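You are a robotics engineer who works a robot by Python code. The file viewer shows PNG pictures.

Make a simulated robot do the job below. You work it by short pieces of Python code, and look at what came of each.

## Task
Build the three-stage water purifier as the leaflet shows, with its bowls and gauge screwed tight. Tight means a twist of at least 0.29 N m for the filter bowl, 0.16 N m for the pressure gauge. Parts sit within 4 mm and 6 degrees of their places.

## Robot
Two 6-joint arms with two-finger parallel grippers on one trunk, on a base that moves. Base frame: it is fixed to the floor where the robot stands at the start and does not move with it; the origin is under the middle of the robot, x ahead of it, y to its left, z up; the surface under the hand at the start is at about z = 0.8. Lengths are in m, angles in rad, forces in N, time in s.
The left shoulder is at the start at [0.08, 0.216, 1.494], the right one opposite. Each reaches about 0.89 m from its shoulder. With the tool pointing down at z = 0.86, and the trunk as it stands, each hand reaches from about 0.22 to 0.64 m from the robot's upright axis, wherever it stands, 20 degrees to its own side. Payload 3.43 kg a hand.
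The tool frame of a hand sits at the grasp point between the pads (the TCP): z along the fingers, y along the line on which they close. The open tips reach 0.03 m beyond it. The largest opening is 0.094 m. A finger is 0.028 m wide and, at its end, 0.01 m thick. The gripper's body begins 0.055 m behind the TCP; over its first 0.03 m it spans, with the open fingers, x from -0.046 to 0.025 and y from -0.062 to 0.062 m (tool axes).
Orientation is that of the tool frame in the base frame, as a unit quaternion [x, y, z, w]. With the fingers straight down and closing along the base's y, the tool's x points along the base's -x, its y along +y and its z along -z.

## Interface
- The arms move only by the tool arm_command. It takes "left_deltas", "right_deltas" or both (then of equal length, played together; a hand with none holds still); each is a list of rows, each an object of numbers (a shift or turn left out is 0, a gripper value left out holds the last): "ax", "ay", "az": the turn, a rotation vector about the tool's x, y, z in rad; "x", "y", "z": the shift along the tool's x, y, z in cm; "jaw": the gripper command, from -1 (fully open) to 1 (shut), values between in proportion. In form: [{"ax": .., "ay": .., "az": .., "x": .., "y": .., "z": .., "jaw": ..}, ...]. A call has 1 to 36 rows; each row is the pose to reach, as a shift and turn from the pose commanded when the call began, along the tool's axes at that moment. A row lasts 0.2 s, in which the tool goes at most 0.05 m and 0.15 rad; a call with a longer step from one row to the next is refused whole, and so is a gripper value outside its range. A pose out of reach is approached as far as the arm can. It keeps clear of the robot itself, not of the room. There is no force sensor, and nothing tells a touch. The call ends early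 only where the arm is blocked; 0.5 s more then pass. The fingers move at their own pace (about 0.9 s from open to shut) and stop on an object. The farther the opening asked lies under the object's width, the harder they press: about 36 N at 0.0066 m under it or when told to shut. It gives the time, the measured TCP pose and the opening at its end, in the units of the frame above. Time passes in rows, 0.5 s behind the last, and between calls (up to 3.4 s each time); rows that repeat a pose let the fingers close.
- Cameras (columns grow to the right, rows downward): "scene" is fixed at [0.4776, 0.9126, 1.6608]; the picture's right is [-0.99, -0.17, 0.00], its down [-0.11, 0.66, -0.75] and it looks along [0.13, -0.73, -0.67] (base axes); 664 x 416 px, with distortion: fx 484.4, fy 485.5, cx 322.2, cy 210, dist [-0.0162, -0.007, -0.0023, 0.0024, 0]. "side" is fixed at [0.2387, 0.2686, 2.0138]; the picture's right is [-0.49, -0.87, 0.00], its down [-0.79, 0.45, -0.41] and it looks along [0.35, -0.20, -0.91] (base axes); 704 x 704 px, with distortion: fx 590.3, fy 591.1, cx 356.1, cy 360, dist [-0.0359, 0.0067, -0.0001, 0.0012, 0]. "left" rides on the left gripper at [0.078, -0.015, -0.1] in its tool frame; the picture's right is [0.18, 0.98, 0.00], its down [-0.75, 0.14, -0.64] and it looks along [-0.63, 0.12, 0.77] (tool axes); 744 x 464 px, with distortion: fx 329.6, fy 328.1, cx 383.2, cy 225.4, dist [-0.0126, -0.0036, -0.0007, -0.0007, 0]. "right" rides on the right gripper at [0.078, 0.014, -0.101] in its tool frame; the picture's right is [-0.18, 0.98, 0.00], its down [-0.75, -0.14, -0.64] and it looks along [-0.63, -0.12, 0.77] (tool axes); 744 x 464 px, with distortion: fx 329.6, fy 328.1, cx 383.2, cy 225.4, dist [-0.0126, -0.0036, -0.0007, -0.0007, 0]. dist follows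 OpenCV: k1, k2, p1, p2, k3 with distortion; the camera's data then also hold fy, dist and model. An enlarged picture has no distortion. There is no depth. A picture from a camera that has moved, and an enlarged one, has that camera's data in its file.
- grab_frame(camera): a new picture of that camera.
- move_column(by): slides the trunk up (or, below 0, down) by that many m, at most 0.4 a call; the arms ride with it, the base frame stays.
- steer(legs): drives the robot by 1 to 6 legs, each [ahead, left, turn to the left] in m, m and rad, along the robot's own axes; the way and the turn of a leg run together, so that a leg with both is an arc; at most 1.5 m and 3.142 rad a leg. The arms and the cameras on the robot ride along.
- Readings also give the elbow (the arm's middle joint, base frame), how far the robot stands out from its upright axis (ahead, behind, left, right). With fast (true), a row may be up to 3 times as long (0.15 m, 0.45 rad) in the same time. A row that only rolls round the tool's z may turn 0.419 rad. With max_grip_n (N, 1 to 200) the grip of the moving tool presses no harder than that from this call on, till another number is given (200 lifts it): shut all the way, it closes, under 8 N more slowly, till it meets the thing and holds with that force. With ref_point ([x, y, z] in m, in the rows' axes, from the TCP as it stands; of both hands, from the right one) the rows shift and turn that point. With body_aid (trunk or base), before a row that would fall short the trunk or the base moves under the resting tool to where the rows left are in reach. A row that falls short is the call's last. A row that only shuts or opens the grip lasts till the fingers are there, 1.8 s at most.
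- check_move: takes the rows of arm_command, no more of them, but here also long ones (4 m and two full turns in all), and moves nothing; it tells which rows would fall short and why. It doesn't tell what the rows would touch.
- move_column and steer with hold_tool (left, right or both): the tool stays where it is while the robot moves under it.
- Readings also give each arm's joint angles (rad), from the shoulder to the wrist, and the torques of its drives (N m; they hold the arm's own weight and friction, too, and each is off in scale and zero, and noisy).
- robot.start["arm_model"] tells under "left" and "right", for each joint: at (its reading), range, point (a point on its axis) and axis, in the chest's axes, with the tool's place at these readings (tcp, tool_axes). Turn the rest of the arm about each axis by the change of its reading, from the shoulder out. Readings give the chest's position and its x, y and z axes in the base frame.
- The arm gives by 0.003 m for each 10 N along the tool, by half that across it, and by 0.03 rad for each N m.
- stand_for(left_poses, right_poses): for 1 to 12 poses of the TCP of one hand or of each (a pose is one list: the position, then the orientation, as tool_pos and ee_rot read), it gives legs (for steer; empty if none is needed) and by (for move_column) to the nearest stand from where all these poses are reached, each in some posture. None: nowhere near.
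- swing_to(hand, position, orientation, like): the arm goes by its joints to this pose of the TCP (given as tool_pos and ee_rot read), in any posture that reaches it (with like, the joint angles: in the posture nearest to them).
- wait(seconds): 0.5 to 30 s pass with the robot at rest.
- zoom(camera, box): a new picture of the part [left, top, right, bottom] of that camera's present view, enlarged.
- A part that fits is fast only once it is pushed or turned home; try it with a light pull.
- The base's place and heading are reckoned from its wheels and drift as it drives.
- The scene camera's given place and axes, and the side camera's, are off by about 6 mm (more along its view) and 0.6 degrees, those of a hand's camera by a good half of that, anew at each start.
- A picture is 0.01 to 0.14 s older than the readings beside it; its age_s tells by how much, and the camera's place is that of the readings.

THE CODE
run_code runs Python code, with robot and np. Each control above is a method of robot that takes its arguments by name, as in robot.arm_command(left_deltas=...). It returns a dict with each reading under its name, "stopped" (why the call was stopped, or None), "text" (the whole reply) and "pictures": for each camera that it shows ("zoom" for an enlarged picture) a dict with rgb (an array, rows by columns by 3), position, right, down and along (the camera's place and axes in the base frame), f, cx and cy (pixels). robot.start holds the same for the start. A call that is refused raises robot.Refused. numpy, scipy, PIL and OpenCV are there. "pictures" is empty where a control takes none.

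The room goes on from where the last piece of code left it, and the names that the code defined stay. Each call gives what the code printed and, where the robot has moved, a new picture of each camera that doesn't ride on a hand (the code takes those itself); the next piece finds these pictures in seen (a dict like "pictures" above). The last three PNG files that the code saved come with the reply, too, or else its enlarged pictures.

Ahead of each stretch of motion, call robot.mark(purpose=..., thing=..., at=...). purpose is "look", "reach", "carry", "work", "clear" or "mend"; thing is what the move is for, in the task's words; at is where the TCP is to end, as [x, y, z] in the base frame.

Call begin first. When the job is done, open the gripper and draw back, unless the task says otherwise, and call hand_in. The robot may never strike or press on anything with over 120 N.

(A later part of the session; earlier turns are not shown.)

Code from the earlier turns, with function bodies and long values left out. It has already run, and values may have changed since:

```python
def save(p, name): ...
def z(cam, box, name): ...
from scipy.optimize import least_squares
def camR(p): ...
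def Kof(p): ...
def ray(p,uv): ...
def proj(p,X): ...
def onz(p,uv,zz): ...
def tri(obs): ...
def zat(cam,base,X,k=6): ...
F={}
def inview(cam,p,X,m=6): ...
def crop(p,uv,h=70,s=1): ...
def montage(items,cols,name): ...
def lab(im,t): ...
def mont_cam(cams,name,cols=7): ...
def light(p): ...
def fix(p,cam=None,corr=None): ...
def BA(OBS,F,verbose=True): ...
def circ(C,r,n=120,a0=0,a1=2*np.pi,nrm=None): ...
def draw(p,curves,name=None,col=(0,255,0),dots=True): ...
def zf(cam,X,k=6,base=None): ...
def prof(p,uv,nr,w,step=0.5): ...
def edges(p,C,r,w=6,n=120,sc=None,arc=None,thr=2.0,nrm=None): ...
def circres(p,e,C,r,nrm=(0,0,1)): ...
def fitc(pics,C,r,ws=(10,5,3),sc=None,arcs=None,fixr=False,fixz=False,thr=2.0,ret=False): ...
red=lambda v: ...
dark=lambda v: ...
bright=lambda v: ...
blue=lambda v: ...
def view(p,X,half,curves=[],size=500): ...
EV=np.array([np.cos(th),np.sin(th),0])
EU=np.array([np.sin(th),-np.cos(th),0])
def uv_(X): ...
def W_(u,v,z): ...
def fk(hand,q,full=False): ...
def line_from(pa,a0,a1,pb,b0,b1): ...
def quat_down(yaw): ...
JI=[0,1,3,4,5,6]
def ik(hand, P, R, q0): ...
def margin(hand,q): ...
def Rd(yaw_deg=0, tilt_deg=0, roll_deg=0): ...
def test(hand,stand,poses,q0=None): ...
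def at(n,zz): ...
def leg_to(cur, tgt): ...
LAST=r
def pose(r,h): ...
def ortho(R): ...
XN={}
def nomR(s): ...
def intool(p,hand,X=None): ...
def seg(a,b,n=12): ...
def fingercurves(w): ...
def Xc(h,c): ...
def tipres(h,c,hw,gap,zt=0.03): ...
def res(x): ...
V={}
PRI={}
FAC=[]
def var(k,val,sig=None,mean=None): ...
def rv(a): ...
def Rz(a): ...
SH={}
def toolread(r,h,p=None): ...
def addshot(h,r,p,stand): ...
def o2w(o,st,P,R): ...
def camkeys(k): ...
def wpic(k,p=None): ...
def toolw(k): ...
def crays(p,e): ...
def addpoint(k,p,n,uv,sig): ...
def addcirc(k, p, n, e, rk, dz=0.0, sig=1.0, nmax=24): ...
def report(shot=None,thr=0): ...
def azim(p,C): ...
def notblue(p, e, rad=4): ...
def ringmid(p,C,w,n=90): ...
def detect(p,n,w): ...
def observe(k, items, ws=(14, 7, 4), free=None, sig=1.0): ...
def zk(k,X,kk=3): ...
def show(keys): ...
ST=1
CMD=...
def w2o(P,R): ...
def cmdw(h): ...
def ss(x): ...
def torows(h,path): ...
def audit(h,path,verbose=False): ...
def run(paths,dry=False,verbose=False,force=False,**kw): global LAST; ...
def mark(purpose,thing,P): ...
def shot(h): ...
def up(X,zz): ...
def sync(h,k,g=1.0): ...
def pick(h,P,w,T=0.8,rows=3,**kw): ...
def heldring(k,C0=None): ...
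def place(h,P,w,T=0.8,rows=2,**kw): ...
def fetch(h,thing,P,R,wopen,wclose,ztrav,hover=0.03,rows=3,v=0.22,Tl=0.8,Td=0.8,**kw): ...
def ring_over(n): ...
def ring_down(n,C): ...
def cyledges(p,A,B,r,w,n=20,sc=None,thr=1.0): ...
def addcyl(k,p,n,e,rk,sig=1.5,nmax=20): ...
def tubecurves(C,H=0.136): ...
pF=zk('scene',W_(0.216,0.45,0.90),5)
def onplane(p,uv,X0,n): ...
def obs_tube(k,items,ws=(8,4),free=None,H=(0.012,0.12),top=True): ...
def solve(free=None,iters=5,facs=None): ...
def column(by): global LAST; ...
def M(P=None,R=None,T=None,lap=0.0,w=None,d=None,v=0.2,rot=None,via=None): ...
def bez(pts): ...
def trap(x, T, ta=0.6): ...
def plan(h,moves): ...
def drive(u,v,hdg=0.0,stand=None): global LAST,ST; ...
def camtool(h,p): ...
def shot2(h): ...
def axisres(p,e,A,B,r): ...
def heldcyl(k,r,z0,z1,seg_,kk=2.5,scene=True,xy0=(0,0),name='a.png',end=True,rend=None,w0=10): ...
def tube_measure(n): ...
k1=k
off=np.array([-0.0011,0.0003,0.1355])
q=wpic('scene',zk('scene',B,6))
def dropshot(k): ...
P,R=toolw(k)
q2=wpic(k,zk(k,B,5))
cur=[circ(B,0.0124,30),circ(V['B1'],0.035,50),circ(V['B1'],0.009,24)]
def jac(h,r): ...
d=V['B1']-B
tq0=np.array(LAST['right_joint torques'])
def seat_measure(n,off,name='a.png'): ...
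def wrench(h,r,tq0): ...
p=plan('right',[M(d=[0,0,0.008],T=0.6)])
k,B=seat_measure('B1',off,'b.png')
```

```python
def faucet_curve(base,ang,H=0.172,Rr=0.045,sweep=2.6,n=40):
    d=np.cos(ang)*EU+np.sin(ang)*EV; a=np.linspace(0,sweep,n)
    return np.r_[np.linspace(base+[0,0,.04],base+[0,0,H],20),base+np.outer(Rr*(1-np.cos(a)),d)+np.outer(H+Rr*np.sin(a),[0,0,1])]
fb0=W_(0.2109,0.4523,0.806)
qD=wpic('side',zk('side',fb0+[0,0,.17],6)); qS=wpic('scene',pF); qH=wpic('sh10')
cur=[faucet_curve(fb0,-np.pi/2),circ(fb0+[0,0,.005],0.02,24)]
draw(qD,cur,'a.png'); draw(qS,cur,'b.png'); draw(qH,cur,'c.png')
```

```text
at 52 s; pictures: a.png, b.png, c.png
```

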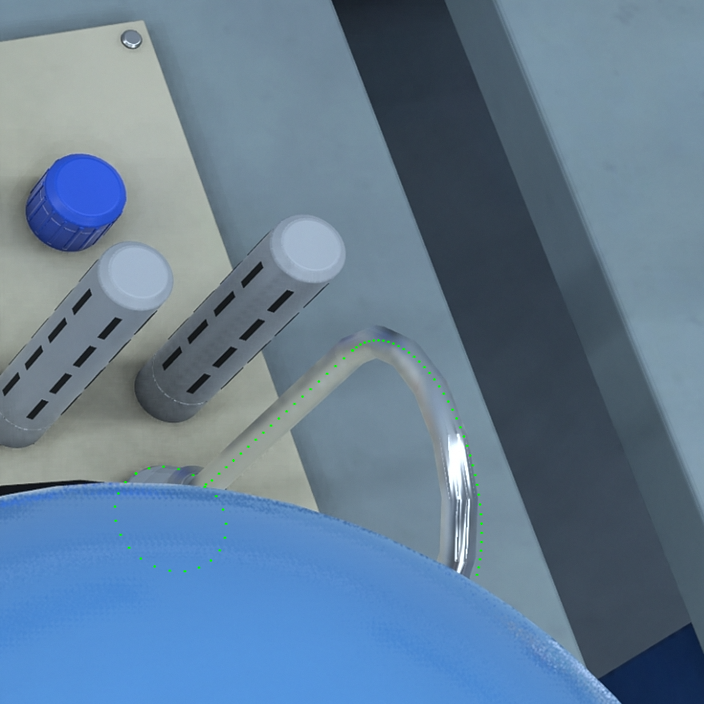

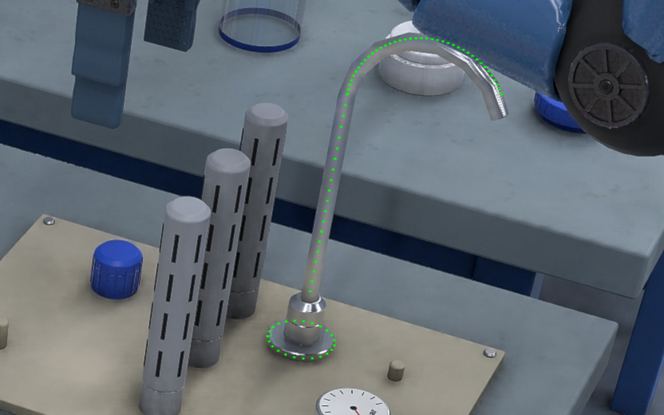

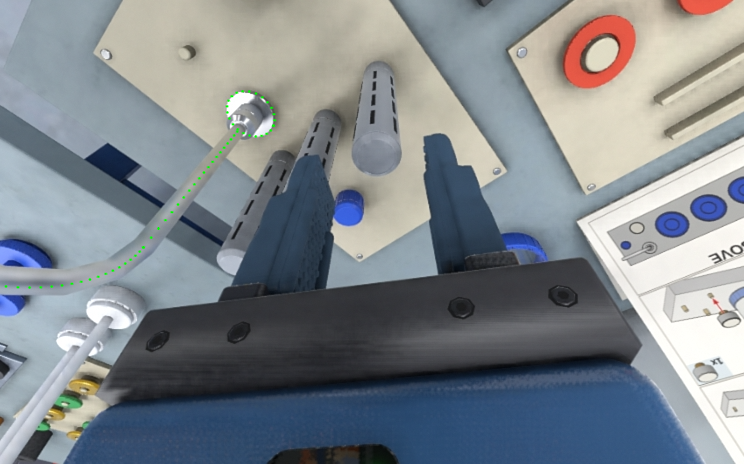

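```python
clk={'D':(qD,[(205,478),(300,392),(372,340),(430,385),(455,460),(458,560)]),'S':(qS,[(312,290),(330,190),(345,95),(385,47),(415,42),(470,68),(498,115)]),'H':(qH,[(236,133),(190,190),(125,262),(50,280),(0,278)])}
def fres(x):
    c=faucet_curve(up(x[:2],0.806),x[2],x[3],x[4],2.9,200); c=np.r_[np.linspace(c[0],c[19],300),c[20:]]; r=[]
    for q,pts in clk.values():
        uv=proj(q,c)
        for pt in pts:
            i=np.linalg.norm(uv-pt,axis=1).argmin(); i=min(max(i,1),len(uv)-2); t=uv[i+1]-uv[i-1]; t/=np.linalg.norm(t); d=np.array(pt)-uv[i]; r.append(d[0]*t[1]-d[1]*t[0])
    return np.array(r)
s=least_squares(fres,np.r_[fb0[:2],-np.pi/2,.172,.045],x_scale=[.001,.001,.02,.001,.001],diff_step=1e-4); FAU=s.x; print(uv_(up(FAU[:2],0)),np.degrees(FAU[2]),FAU[3:],s.fun.round(1))
def cylpts(C,z0,z1,r):
    zs=np.linspace(z0,z1,max(2,int((z1-z0)/0.008)))
    return np.concatenate([circ(up(C,zz),r,max(8,int(r*600))) for zz in zs]+[circ(up(C,z1),r*f,10) for f in(0.01,0.5)]),0.0
OB={'faucet':(faucet_curve(up(FAU[:2],.806),FAU[2],FAU[3],FAU[4],2.8),0.006)}
for n in('T2','T3'): OB[n]=cylpts(V[n],.806,.944,.0125)
OB['M1']=cylpts(V['B1'],.852,.989,.0125)
for n in('white','black','orange'): OB[n]=cylpts(F[n],.8,.92,.029)
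def bowlpts(C,ztop): return np.r_[cylpts(C,ztop-.177,ztop-.02,.045)[0],cylpts(C,ztop-.02,ztop,.02)[0]],0.0
F['bR1']=W_(.131,.772,.977); F['bR2']=W_(.252,.803,.977)
for n in('bL','bR1','bR2'): OB[n]=bowlpts(F[n],.977)
OB['leaflet']=(np.array([W_(u,.765+.15*t,.8+.262*t) for u in np.linspace(-.38,.045,30) for t in np.linspace(0,1,20)]),0.004)
OB['manifold']=(np.array([W_(u,v,.8385) for u in np.linspace(-.465,0,60) for v in np.linspace(.352,.493,18)]),0.0)
def boxd(X,lo,hi): return np.linalg.norm(np.maximum(np.maximum(lo-X,X-hi),0),axis=1)
def handd(h,X,w):
    Y=X.copy(); Y[:,1]=np.abs(Y[:,1]); a=w/2
    cam=XN[h][0]-0.012*XN[h][1][:,2]
    return {'tip':boxd(Y,[-.014,a,.01],[.014,a+.011,.03]),'finger':boxd(Y,[-.014,a,-.04],[.014,a+.018,.012]),'mount':boxd(Y,[-.017,a-.005,-.057],[.017,a+.02,-.038]),
      'body':boxd(Y,[-.046,0,-.135],[.027,max(.053,a+.016),-.055]),'cam':np.linalg.norm(X-cam,axis=1)-.028,
      'wrist':np.linalg.norm(X-np.c_[0*X[:,0],0*X[:,0],np.clip(X[:,2],-.205,-.14)],axis=1)-.05}
def clear(h,path,skip=(),held=None,thr=0.03):
    Rc=ortho(np.array(LAST['chest axes']).T); Pc=np.array(LAST['chest position']); q=np.array(LAST[h+'_joint angles']); res={}
    pts=[(*cmdw(h),CMD[h][2])]+list(path); dense=[]
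    for i in range(1,len(pts)):
        for f in(.34,.67,1): dense.append((i,pts[i-1][0]*(1-f)+pts[i][0]*f,pts[i][1] if f>.5 else pts[i-1][1],pts[i][2],f==1))
    for i,p,r,w,full in dense:
        if full:
            po,ro=w2o(p,r); q,e=ik(h,Rc.T@(po-Pc),Rc.T@ro,q); J=fk(h,q,True)[2]@Rc.T+Pc
        for n,(X,rad) in OB.items():
            if n in skip: continue
            T=(X-p)@r; d=handd(h,T,w)
            if full:
                for nm,a,b,rr in(('forearm',J[3],J[5],.055),('upper',J[1],J[3],.065)):
                    t=np.clip((X-a)@(b-a)/((b-a)@(b-a)),0,1); d[nm]=np.linalg.norm(X-a-np.outer(t,b-a),axis=1)-rr
            if held is not None:
                o,rr,z0,z1=held; c=p+r@np.array(o); dz=np.maximum(np.maximum(c[2]+z0-X[:,2],X[:,2]-c[2]-z1),0)
                d['held']=np.hypot(np.maximum(np.hypot(*(X-c)[:,:2].T)-rr,0),dz)
            for part,v in d.items():
                m=v.min()-rad
                if m<res.get((n,part),(thr,))[0]: res[n,part]=(m,i)
    print('clear',h,'; '.join(f'{n}/{p} {m*1000:.0f}mm@{i}' for (n,p),(m,i) in sorted(res.items(),key=lambda a:a[1][0])))
    return res
def hold(p,n=1,w=None): return p+[(p[-1][0],p[-1][1],p[-1][2] if w is None else w)]*n
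RT2=Rd(-5)
Pc=cmdw('right')[0]
def release_path(h,w,dz=0.0,n=3):
    P,R=cmdw(h); return [(P+[0,0,dz],R,w)]*n
def seq(h,first,moves):
    old=[x.copy() if hasattr(x,'copy') else x for x in CMD[h]]
    po,ro=w2o(first[-1][0],first[-1][1]); CMD[h]=[po,ro,first[-1][2]]
    try: p=plan(h,moves)
    finally: CMD[h]=old
    return first+p
T2t=up(V['T2'],0.9445)
p=seq('right',release_path('right',0.042,-0.002),[M(up(Pc,1.028),T=0.8),M(up(T2t,1.01),RT2,lap=0.2,v=0.22,via=[W_(-0.3,0.53,1.03),W_(0.0,0.53,1.02)],w=0.040),M(T2t,T=1.2,lap=0.2)])
p=hold(hold(p),3,0.016)
clear('right',p); run({'right':p},dry=True)
```

```text
[0.2098 0.4528 0.    ] -92.54540778580069 [0.171  0.0438] [ 2.8  1.2  0.4  2.9 -0.3 -0.5 -3.4 -2.6  0.2  0.7  0.6 -2.1  1.4 -0.2 -0.2 -0.7 -1.9  0.1]
clear right T2/tip 0mm@30; T2/finger 0mm@30; M1/tip 9mm@6; M1/finger 9mm@4; T3/finger 10mm@27; faucet/body 15mm@29; T3/tip 17mm@26; faucet/mount 22mm@29; faucet/finger 25mm@26; faucet/tip 28mm@24
right: 32 rows, step 0.042 m 0.031 rad, margin 0.02 j6 row 9, ikerr 0.0000, qend [ 0.81  0.31  0.    1.31 -0.   -1.63 -0.72]
CHECK every row is in reach
at 52 s; pictures: scene, side
```

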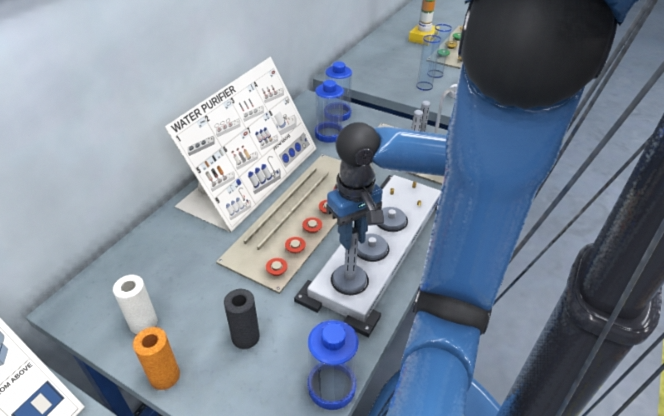

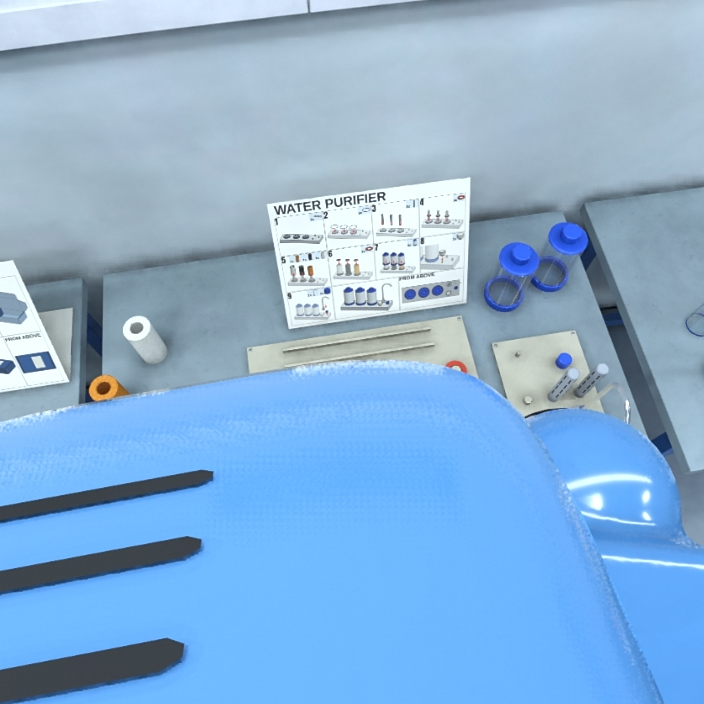

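```python
def tube_hover(n):
    k=shot('right'); pT=zk(k,V[n]-[0,0,.03],2.5)
    obs_tube(k,[(n,pT)],(10,5,4),free=[k,'odo%d'%ST]); solve(); report(k)
    P,R=toolw(k); print('tube in tool',R.T@(V[n]-P),'tool-cmd',uv_(P-cmdw('right')[0]))
    draw(wpic(k,pT),tubecurves(V[n],.137),'a.png'); return k
mark('reach','core tube',T2t)
p=seq('right',release_path('right',0.042,-0.002),[M(up(Pc,1.024),T=0.8),M(up(T2t,1.01),RT2,lap=0.2,v=0.22,via=[W_(-0.32,0.55,1.025),W_(0.0,0.53,1.015)],w=0.040),M(up(T2t,0.988),T=0.6,lap=0.2)])
clear('right',p); run({'right':p})
k=tube_hover('T2')
```

```text
clear right M1/tip 8mm@7; M1/finger 9mm@4; T2/tip 16mm@25; T3/tip 22mm@25; faucet/finger 25mm@25; faucet/tip 28mm@23
right: 25 rows, step 0.042 m 0.031 rad, margin 0.04 j6 row 7, ikerr 0.0000, qend [ 0.81  0.31  0.    1.45 -0.   -1.76 -0.72]
t=57.3 right err mm(uvz) [-0.9 -1.6 -0.3] mrad [-0.4  0.9 -2.6] w 0.0397 tq [-0.02, 13.23, 0.31, 7.52, -0.09, -0.08, 0.07] chest z 1.5025
sh18/T2:0.8 sh18/T2:0.4 sh18/T2:0.8
tube in tool [-0.0034 -0.001   0.047 ] tool-cmd [-0.001  -0.002   0.0003]
at 57 s; pictures: scene, side, a.png
```

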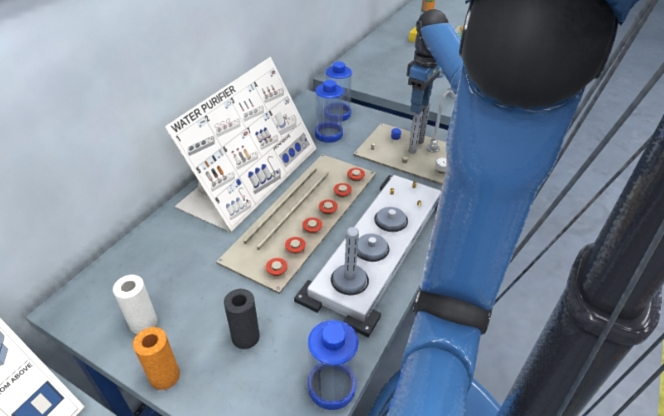

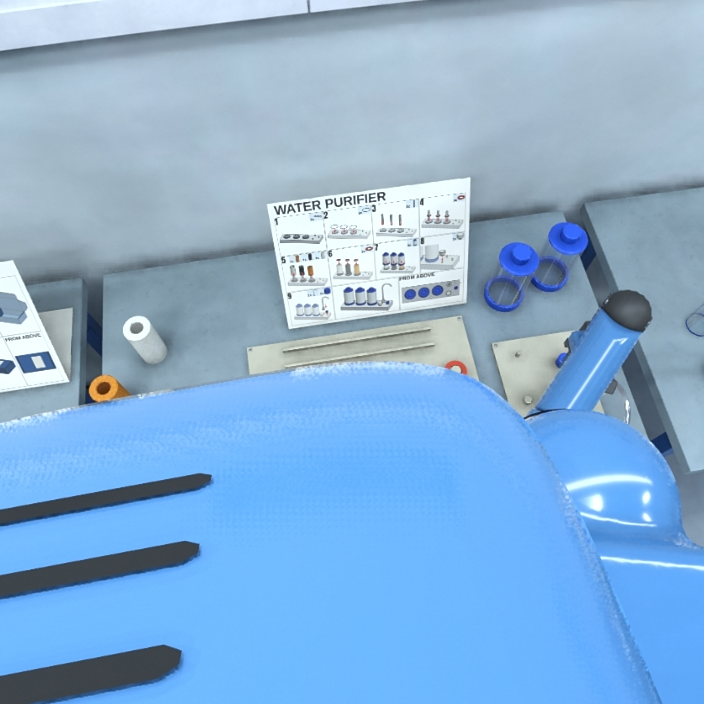

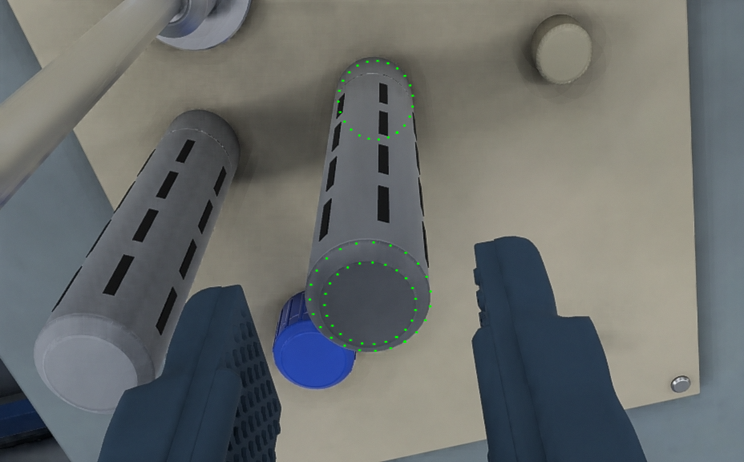

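```python
for n in('T1','T2','T3'): PRI[n]=(np.r_[V[n][:2],0.9432],np.array([.05,.05,.0003]))
solve(); P,R=toolw(k); print(R.T@(V['T2']-P),uv_(V['T2']),uv_(V['T3']))
def tube_take(n,b,k,Rb=None):
    P,R=toolw(k); d=up(V[n],0.9440)-P
    mark('reach','core tube',P+d)
    p=plan('right',[M(d=[d[0],d[1],0],T=0.4),M(d=[0,0,d[2]],T=1.0,lap=0.4)])
    run({'right':hold(hold(p),3,0.016)}); w=LAST['right_gripper_width']; assert 0.02<w<0.027
    OB.pop(n)
    tgt=up(V[b],V[b][2]+0.016+0.008+0.137); uv=uv_(tgt)
    mark('carry','core tube',up(tgt,0.989))
    p=plan('right',[M(d=[0,0,0.076],T=1.0),M(up(tgt,1.024),Rb,lap=0.4,v=0.2,via=[W_(0.05,0.55,1.02),W_(uv[0]+0.05,0.55,1.024)]),M(tgt,T=0.6,lap=0.2)])
    clear('right',p,held=([0,0,0],.0125,-.137,0)); run({'right':p})
def tube_measure(n):
    k=shot('right'); pic=SH[k]['pic']
    names=[b for b in('B1','B2','B3') if inview('right',wpic(k),V[b],20)]
    observe(k,[(b,pic) for b in names],(2,1.5),free=[k])
    observe(k,[(b,zk(k,V[b],3)) for b in names],(4,3),free=[k])
    solve(); report(k)
    P,R=toolw(k); print('tool-cmd',uv_(P-cmdw('right')[0]))
    B,nr,off=heldcyl(k,0.0124,0.0,0.136,(0.04,0.128),w0=8,name='b.png'); print('off',off,'axis',nr,'end - boss',uv_(B-V[n]))
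    q=wpic('scene',zk('scene',B,6)); q2=wpic(k,zk(k,B,5))
    cur=[circ(B,0.0124,30),circ(V[n],0.035,50),circ(V[n],0.009,24)]
    montage([view(q,B-[0,0,.01],0.042,cur,600)['im'],view(q2,B-[0,0,.01],0.042,cur,600)['im']],2,'a.png')
    return k,B,off
tube_take('T2','B2',k)
k,B,off=tube_measure('B2')
```

```text
[-0.0031 -0.0009  0.0462] [0.167  0.5011 0.9424] [0.2278 0.5015 0.9437]
right: 9 rows, step 0.013 m 0.000 rad, margin 0.26 j6 row 1, ikerr 0.0000, qend [ 0.8   0.32  0.    1.29 -0.   -1.62 -0.72]
t=59.6 right err mm(uvz) [-1.5 -0.   0.8] mrad [-0.4  0.9 -2.4] w 0.0238 tq [-0.38, 13.31, 0.3, 7.46, -0.08, -0.12, -0.02] chest z 1.5025
clear right faucet/body 18mm@1; T3/finger 21mm@1; T3/tip 28mm@2; faucet/mount 29mm@1
right: 21 rows, step 0.038 m 0.000 rad, margin 0.03 j6 row 16, ikerr 0.0000, qend [-0.45 -0.21  0.    2.14 -0.   -1.94  0.54]
t=64.1 right err mm(uvz) [-1.7  0.1 -1.3] mrad [ 0.7  1.6 -3. ] w 0.0237 tq [0.14, 4.02, 0.07, 7.66, -0.1, -0.06, -0.02] chest z 1.5026
sh19/B1:0.4 sh19/B2:0.2 sh19/B3:0.2 sh19/B1:0.1 sh19/B2:0.1 sh19/B3:0.1
tool-cmd [-0.0015  0.0013  0.0001]
held axis [ 0.0024 -0.0003  0.0026 -0.0007  0.1385] n [54, 57] [24, 17] med 0.53
off [ 0.0026 -0.0008  0.1385] axis [0.0041 0.0029 1.    ] end - boss [-0.0009 -0.0013  0.0228]
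at 64 s; pictures: scene, side, b.png, a.png
```

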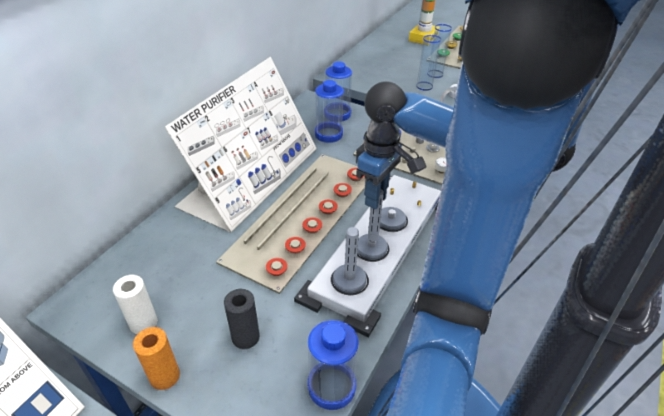

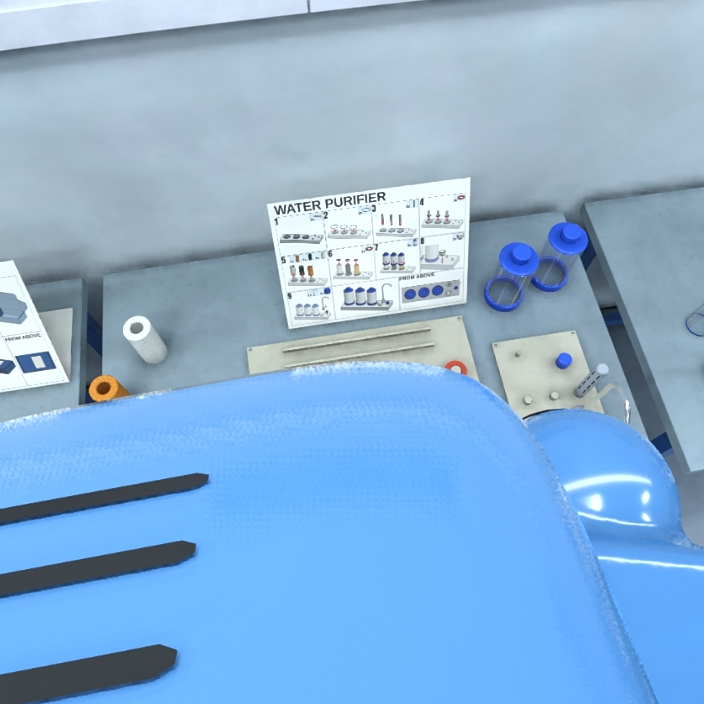

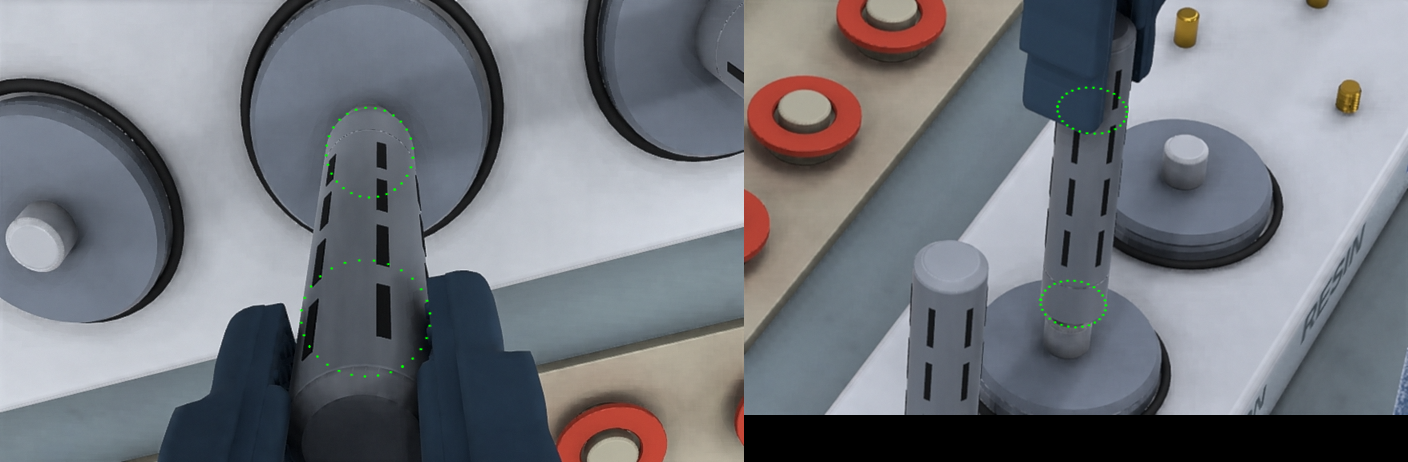

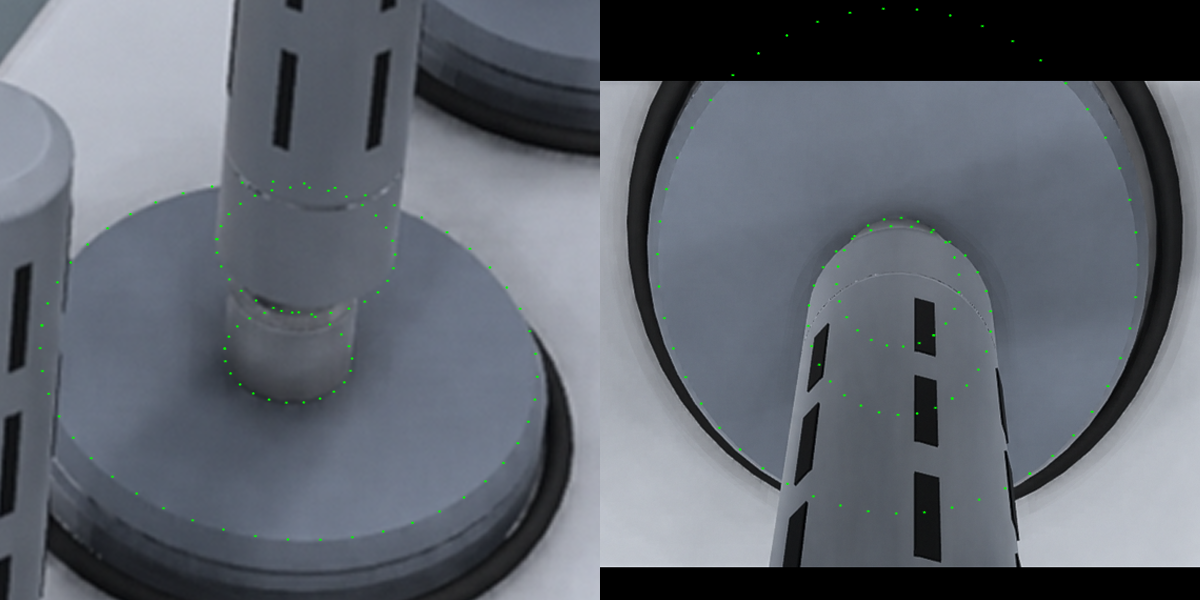

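```python
def tube_insert(n,k,B,L=0.1368):
    P,R=toolw(k); d=V[n]-B; dz=V[n][2]+L-P[2]; tq0=np.array(LAST['right_joint torques'])
    p=plan('right',[M(d=[d[0],d[1],0],T=0.4),M(d=[0,0,dz-0.0045],T=1.6,lap=0.2)])
    p=seq('right',hold(p),[M(d=[0,0,0.0075],T=0.6)])
    run({'right':hold(p)}); print('force by the arm',wrench('right',LAST,tq0))
    return seat_measure(n,np.r_[(R.T@(B-P))[:2],L])
k,B=tube_insert('B2',k,B)
```

```text
right: 14 rows, step 0.006 m 0.000 rad, margin 0.07 j6 row 1, ikerr 0.0000, qend [-0.44 -0.22  0.    2.08  0.   -1.86  0.53]
t=67.0 right err mm(uvz) [-1.5  0.9 -2.5] mrad [-0.  -0.7 -2.4] w 0.0237 tq [-0.82, 4.48, 0.21, 8.07, 0.26, -0.22, 0.05] chest z 1.503
force by the arm [-1.33  3.44  1.88 -0.42  0.04 -0.07]
sh20/B1:0.2 sh20/B2:0.1 sh20/B3:0.1
tool-cmd [-0.001   0.0011 -0.0022]
end - boss [0.0005 0.0001 0.0007]
at 67 s; pictures: scene, side, a.png
```

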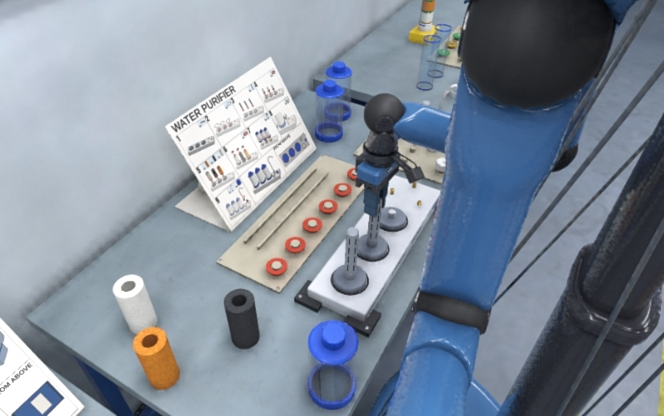

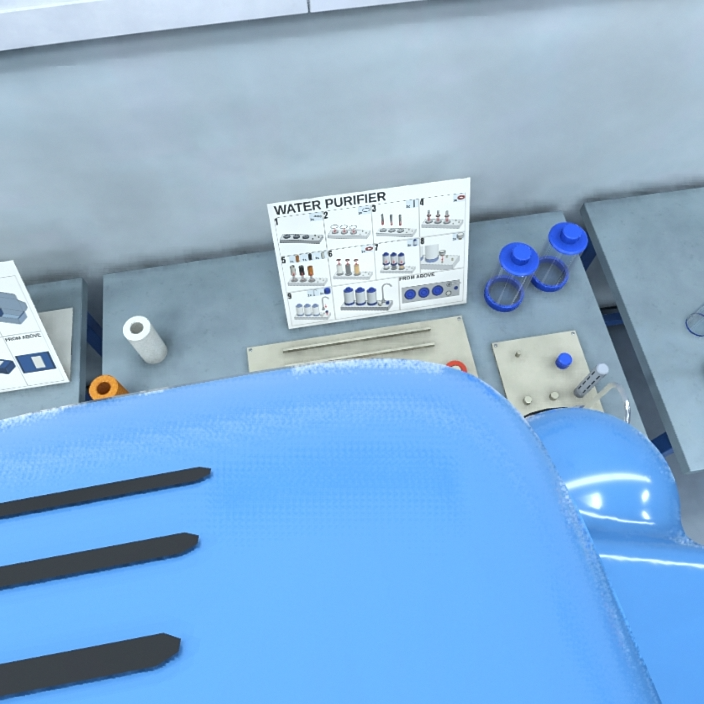

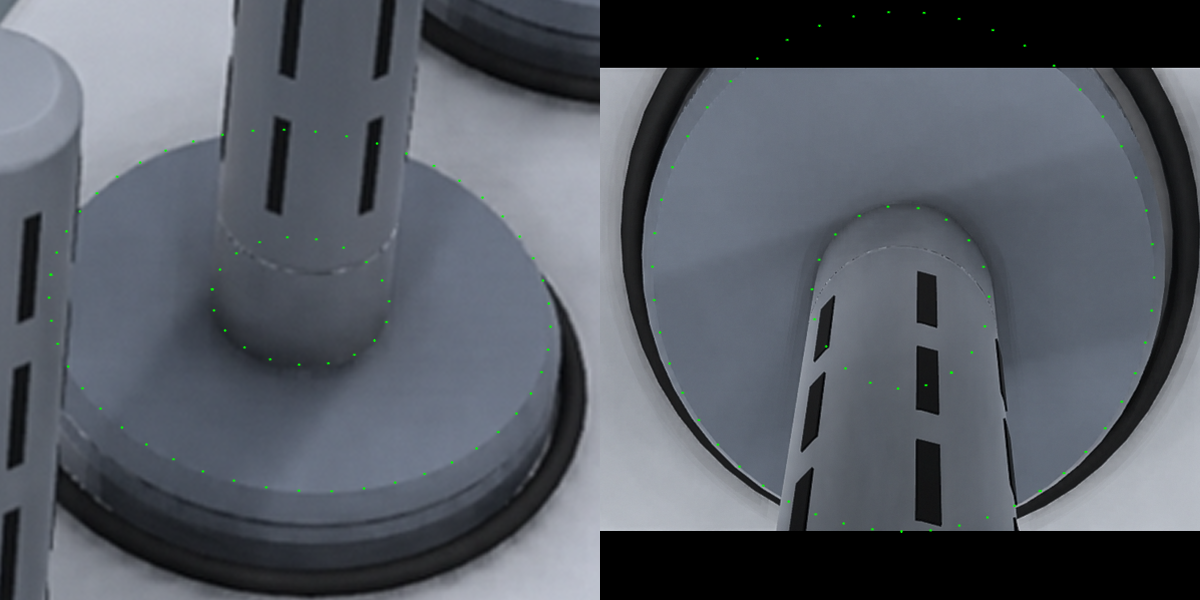

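```python
OB['M2']=cylpts(V['B2'],.852,.989,.0125)
Pc=cmdw('right')[0]; T3t=up(V['T3'],0.944); RT3=Rd(-45)
mark('reach','core tube',T3t)
p=seq('right',release_path('right',0.042,-0.002),[M(up(Pc,1.024),T=0.8),M(up(T3t,1.01),RT3,lap=0.2,v=0.22,via=[W_(-0.27,0.55,1.025),W_(0.1,0.55,1.015)],w=0.044),M(up(T3t,0.988),T=0.6,lap=0.2)])
clear('right',seq('right',p,[M(T3t)])); 
res=clear('right',p); assert min(v[0] for v in res.values())>0.007
run({'right':p})
k=tube_hover('T3')
```

```text
clear right M2/tip 8mm@8; M2/finger 8mm@4; T3/tip 9mm@29; T3/finger 9mm@29; faucet/body 17mm@29; faucet/tip 19mm@20; faucet/finger 20mm@20; faucet/mount 24mm@29
clear right M2/tip 8mm@8; M2/finger 8mm@4; T3/tip 17mm@24; faucet/tip 19mm@20; faucet/finger 20mm@20
right: 24 rows, step 0.043 m 0.054 rad, margin 0.04 j6 row 9, ikerr 0.0000, qend [ 0.89  0.45  0.    1.23  0.   -1.69 -0.11]
t=72.3 right err mm(uvz) [-0.2  2.4  0. ] mrad [-1.8  0.2  0.9] w 0.0439 tq [-0.4, 15.23, 0.27, 7.49, -0.08, -0.15, 0.04] chest z 1.5035
sh21/T3:0.5 sh21/T3:1.3 sh21/T3:0.3
tube in tool [ 0.0039 -0.0023  0.0433] tool-cmd [ 0.0005  0.0035 -0.0006]
at 72 s; pictures: scene, side, a.png
```

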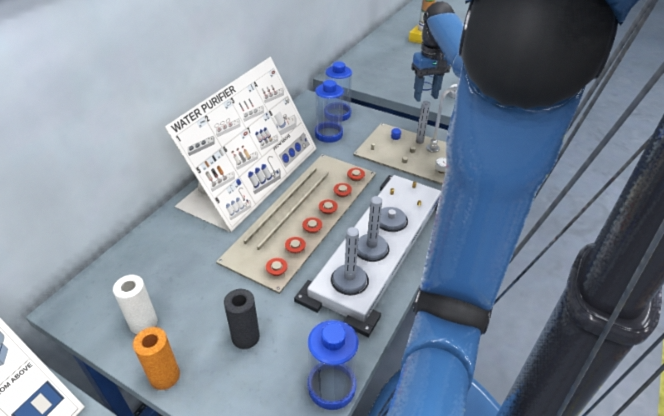

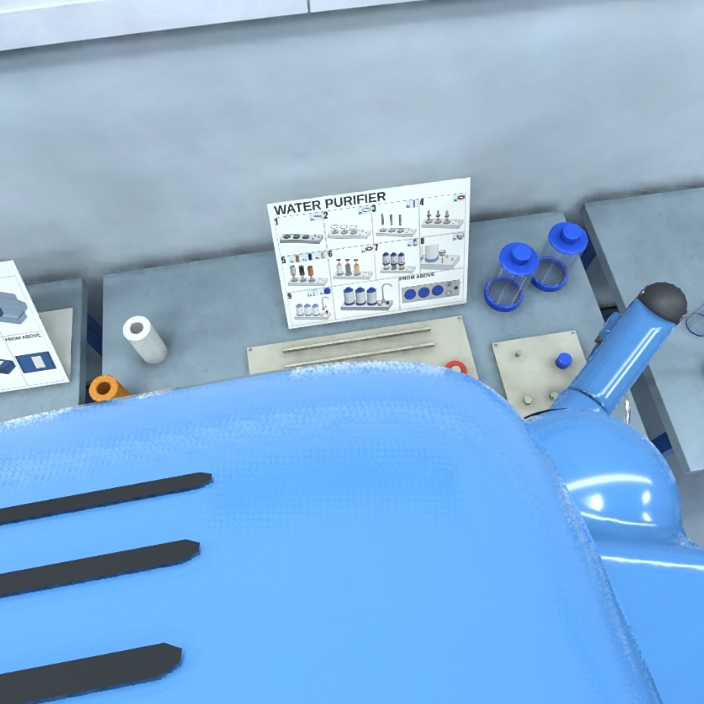

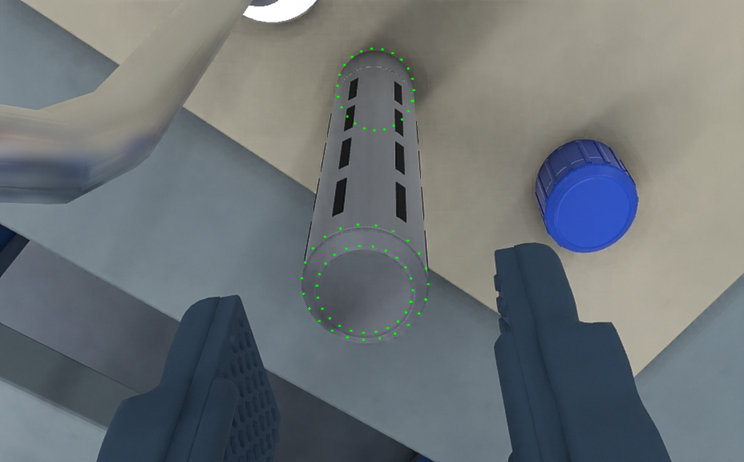

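```python
def tube_take(n,b,k,Rb=None,g=0.65):
    P,R=toolw(k); d=up(V[n],0.9440)-P; Pc=cmdw('right')[0]; d2=up(V[n],0.9440)-Pc; d=g*d+(1-g)*d2
    mark('reach','core tube',Pc+d)
    p=plan('right',[M(d=[d[0],d[1],0],T=0.4),M(d=[0,0,d[2]],T=1.0,lap=0.4)])
    run({'right':hold(hold(p),3,0.016)}); w=LAST['right_gripper_width']; assert 0.02<w<0.027
    OB.pop(n)
    tgt=up(V[b],V[b][2]+0.016+0.008+0.137); uv=uv_(tgt)
    mark('carry','core tube',up(tgt,0.989))
    p=plan('right',[M(d=[0,0,0.076],T=1.0),M(up(tgt,1.024),Rb,lap=0.4,v=0.2,via=[W_(0.16,0.58,1.02),W_(uv[0]+0.05,0.55,1.024)]),M(tgt,T=0.6,lap=0.2)])
    res=clear('right',p,held=([0,0,0],.0125,-.137,0)); assert min(v[0] for v in res.values())>0.007
    run({'right':p})
tube_take('T3','B3',k)
k,B,off=tube_measure('B3')
```

```text
right: 9 rows, step 0.013 m 0.000 rad, margin 0.34 j6 row 1, ikerr 0.0000, qend [ 0.89  0.46  0.    1.08 -0.   -1.54 -0.11]
t=74.7 right err mm(uvz) [-2.9  0.3  0.2] mrad [-1.9  0.2  0.9] w 0.024 tq [-0.16, 15.64, 0.29, 7.16, -0.06, -0.04, -0.02] chest z 1.5035
clear right faucet/body 16mm@1; faucet/mount 22mm@1; faucet/finger 25mm@1; faucet/tip 25mm@3
right: 20 rows, step 0.038 m 0.000 rad, margin 0.04 j6 row 15, ikerr 0.0000, qend [-0.03 -0.29  0.    2.2   0.   -1.92  0.81]
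t=79.0 right err mm(uvz) [-2.6 -1.   0.5] mrad [-1.2  0.   1.9] w 0.024 tq [0.27, 2.53, 0.28, 7.26, -0.01, 0.02, -0.02] chest z 1.5035
sh22/B3:0.3 sh22/B3:0.2
tool-cmd [-0.0019  0.      0.0008]
held axis [-0.0014  0.0001 -0.0023 -0.0005  0.1362] n [51, 57] [21, 22] med 0.41
off [-0.0023 -0.0005  0.1362] axis [0.0012 0.0086 1.    ] end - boss [0.0003 0.0014 0.0256]
at 79 s; pictures: scene, side, b.png, a.png
```

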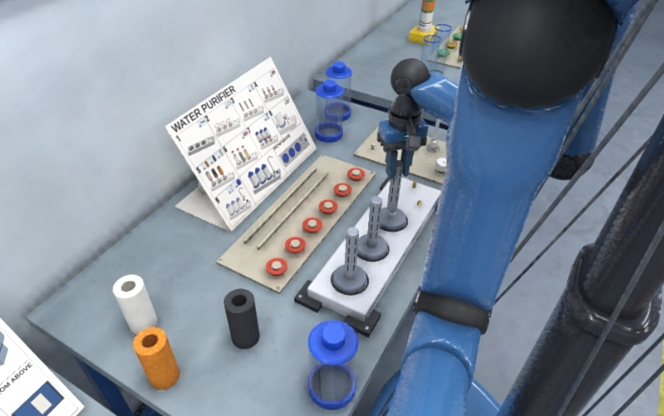

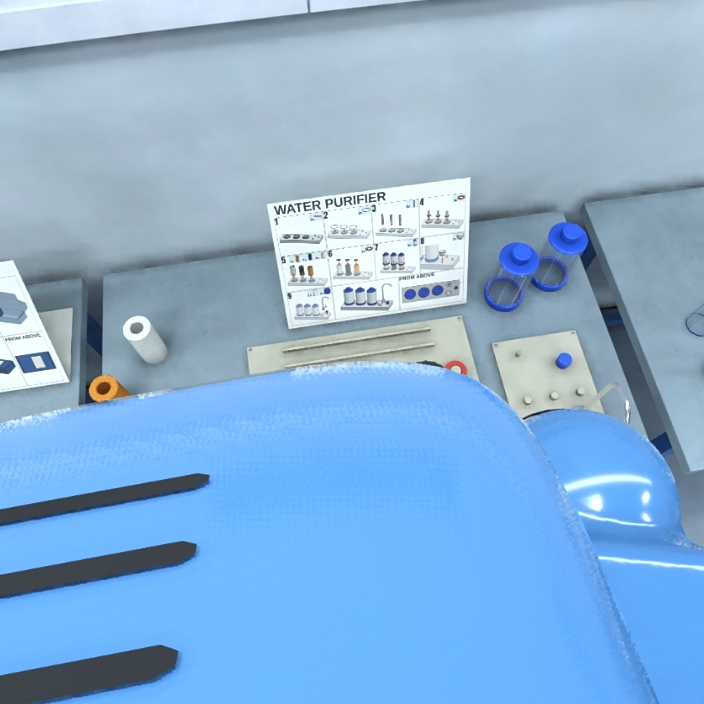

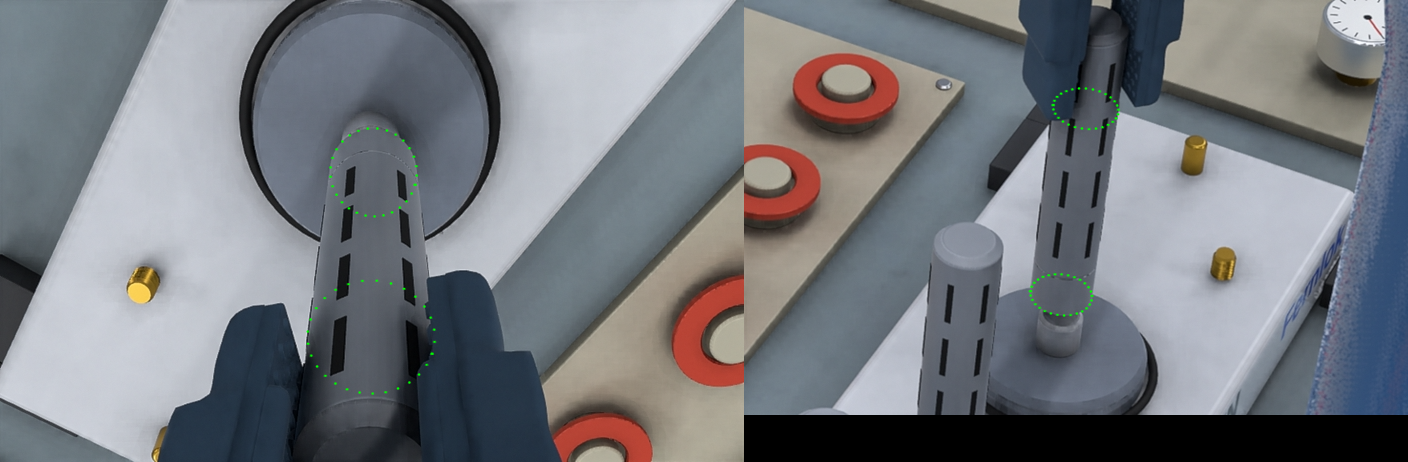

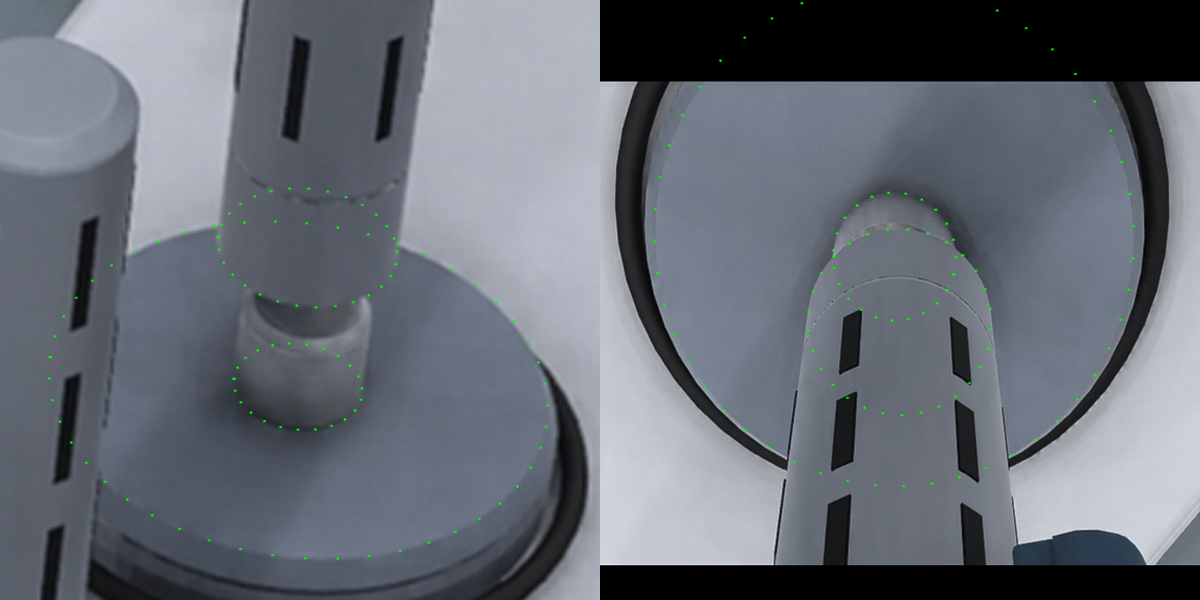

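```python
k,B=tube_insert('B3',k,B)
```

```text
right: 14 rows, step 0.006 m 0.000 rad, margin 0.09 j6 row 1, ikerr 0.0000, qend [-0.03 -0.3   0.    2.15  0.   -1.84  0.82]
t=81.9 right err mm(uvz) [-2.1 -0.1 -1.4] mrad [0.5 1.  1.9] w 0.0239 tq [0.12, 3.56, 0.32, 9.34, -0.33, 0.17, 0.09] chest z 1.5032
force by the arm [-1.66  0.85  5.82 -0.47 -0.5  -0.11]
sh23/B3:0.1
tool-cmd [-0.0016 -0.0002 -0.0016]
end - boss [ 0.0001 -0.0005  0.0006]
at 82 s; pictures: scene, side, a.png
```

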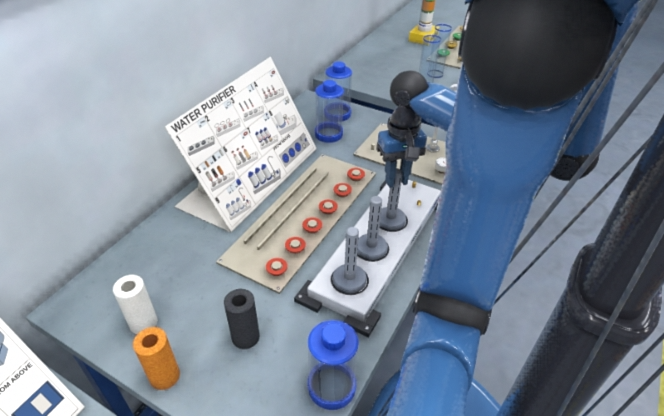

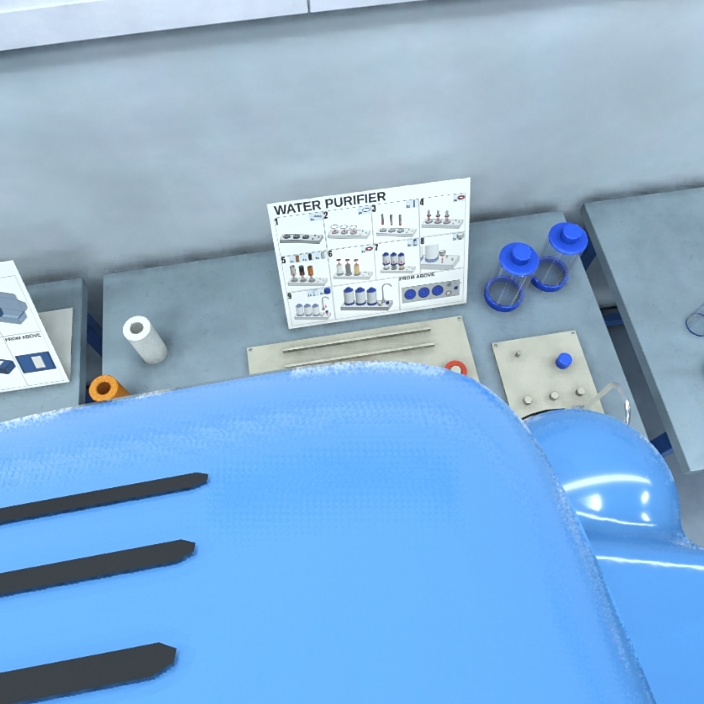

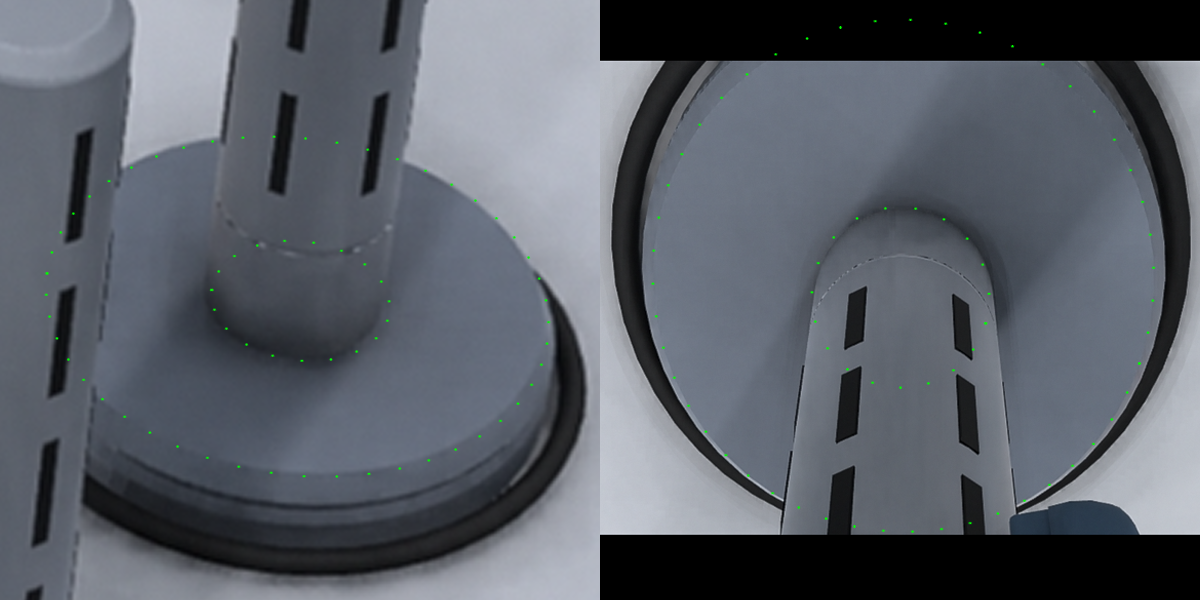

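```python
OB['M3']=cylpts(V['B3'],.852,.989,.0125)
CMD['right'][0]=CMD['right'][0]+W_(-0.0015,0.0003,0.0005)
RG=Rd(10,5)
def gpose(n,dz=0.024): return V[n]+[0,0,-0.002]-RG@np.array([0,0,dz])
Pc=cmdw('right')[0]; G=gpose('G4')
mark('reach','gasket',G)
p=seq('right',release_path('right',0.05,-0.002),[M(up(Pc,1.024),T=0.8),M(up(G,0.99),RG,lap=0.2,w=0.066,T=1.8,via=[Pc*[1,1,0]+W_(0.04,0.06,1.028)]),M(up(G,G[2]+0.025),T=1.2,lap=0.6)])
p=hold(p)
res=clear('right',p); assert min(v[0] for v in res.values())>0.007
run({'right':p})
k=shot('right'); names=[n for n in('G3','G4','G5')]
observe(k,[(n,SH[k]['pic']) for n in names],(5,3,2),free=[k]); observe(k,[(n,zk(k,V[n],2.5)) for n in names],(5,3),free=[k]); solve(); report(k)
P,R=toolw(k); print('gasket in tool',R.T@(V['G4']-P),'tool-cmd',uv_(P-cmdw('right')[0]))
draw(wpic(k),[circ(V[n],0.025,30) for n in names],'a.png')
q=wpic('scene',zk('scene',V['B2']+[0,0,.08],4))
draw(q,sum([tubecurves(V[b]+[0,0,.137],.137) for b in('B1','B2','B3')],[]),'b.png')
```

```text
clear right M3/tip 12mm@6; M3/finger 12mm@4
right: 19 rows, step 0.037 m 0.160 rad, margin 0.05 j6 row 7, ikerr 0.0000, qend [-0.05  0.13  0.    1.32  0.01 -1.37 -0.13]
Traceback (most recent call last):
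  File "code57", line 11, in <module>
    run({'right':p})
    ~~~^^^^^^^^^^^^^
  File "code25", line 58, in run
    r=robot.arm_command(**args,**kw); LAST=r
Refused: row 10 steps farther than a row can; nothing moved
at 82 s; pictures: scene, side
```

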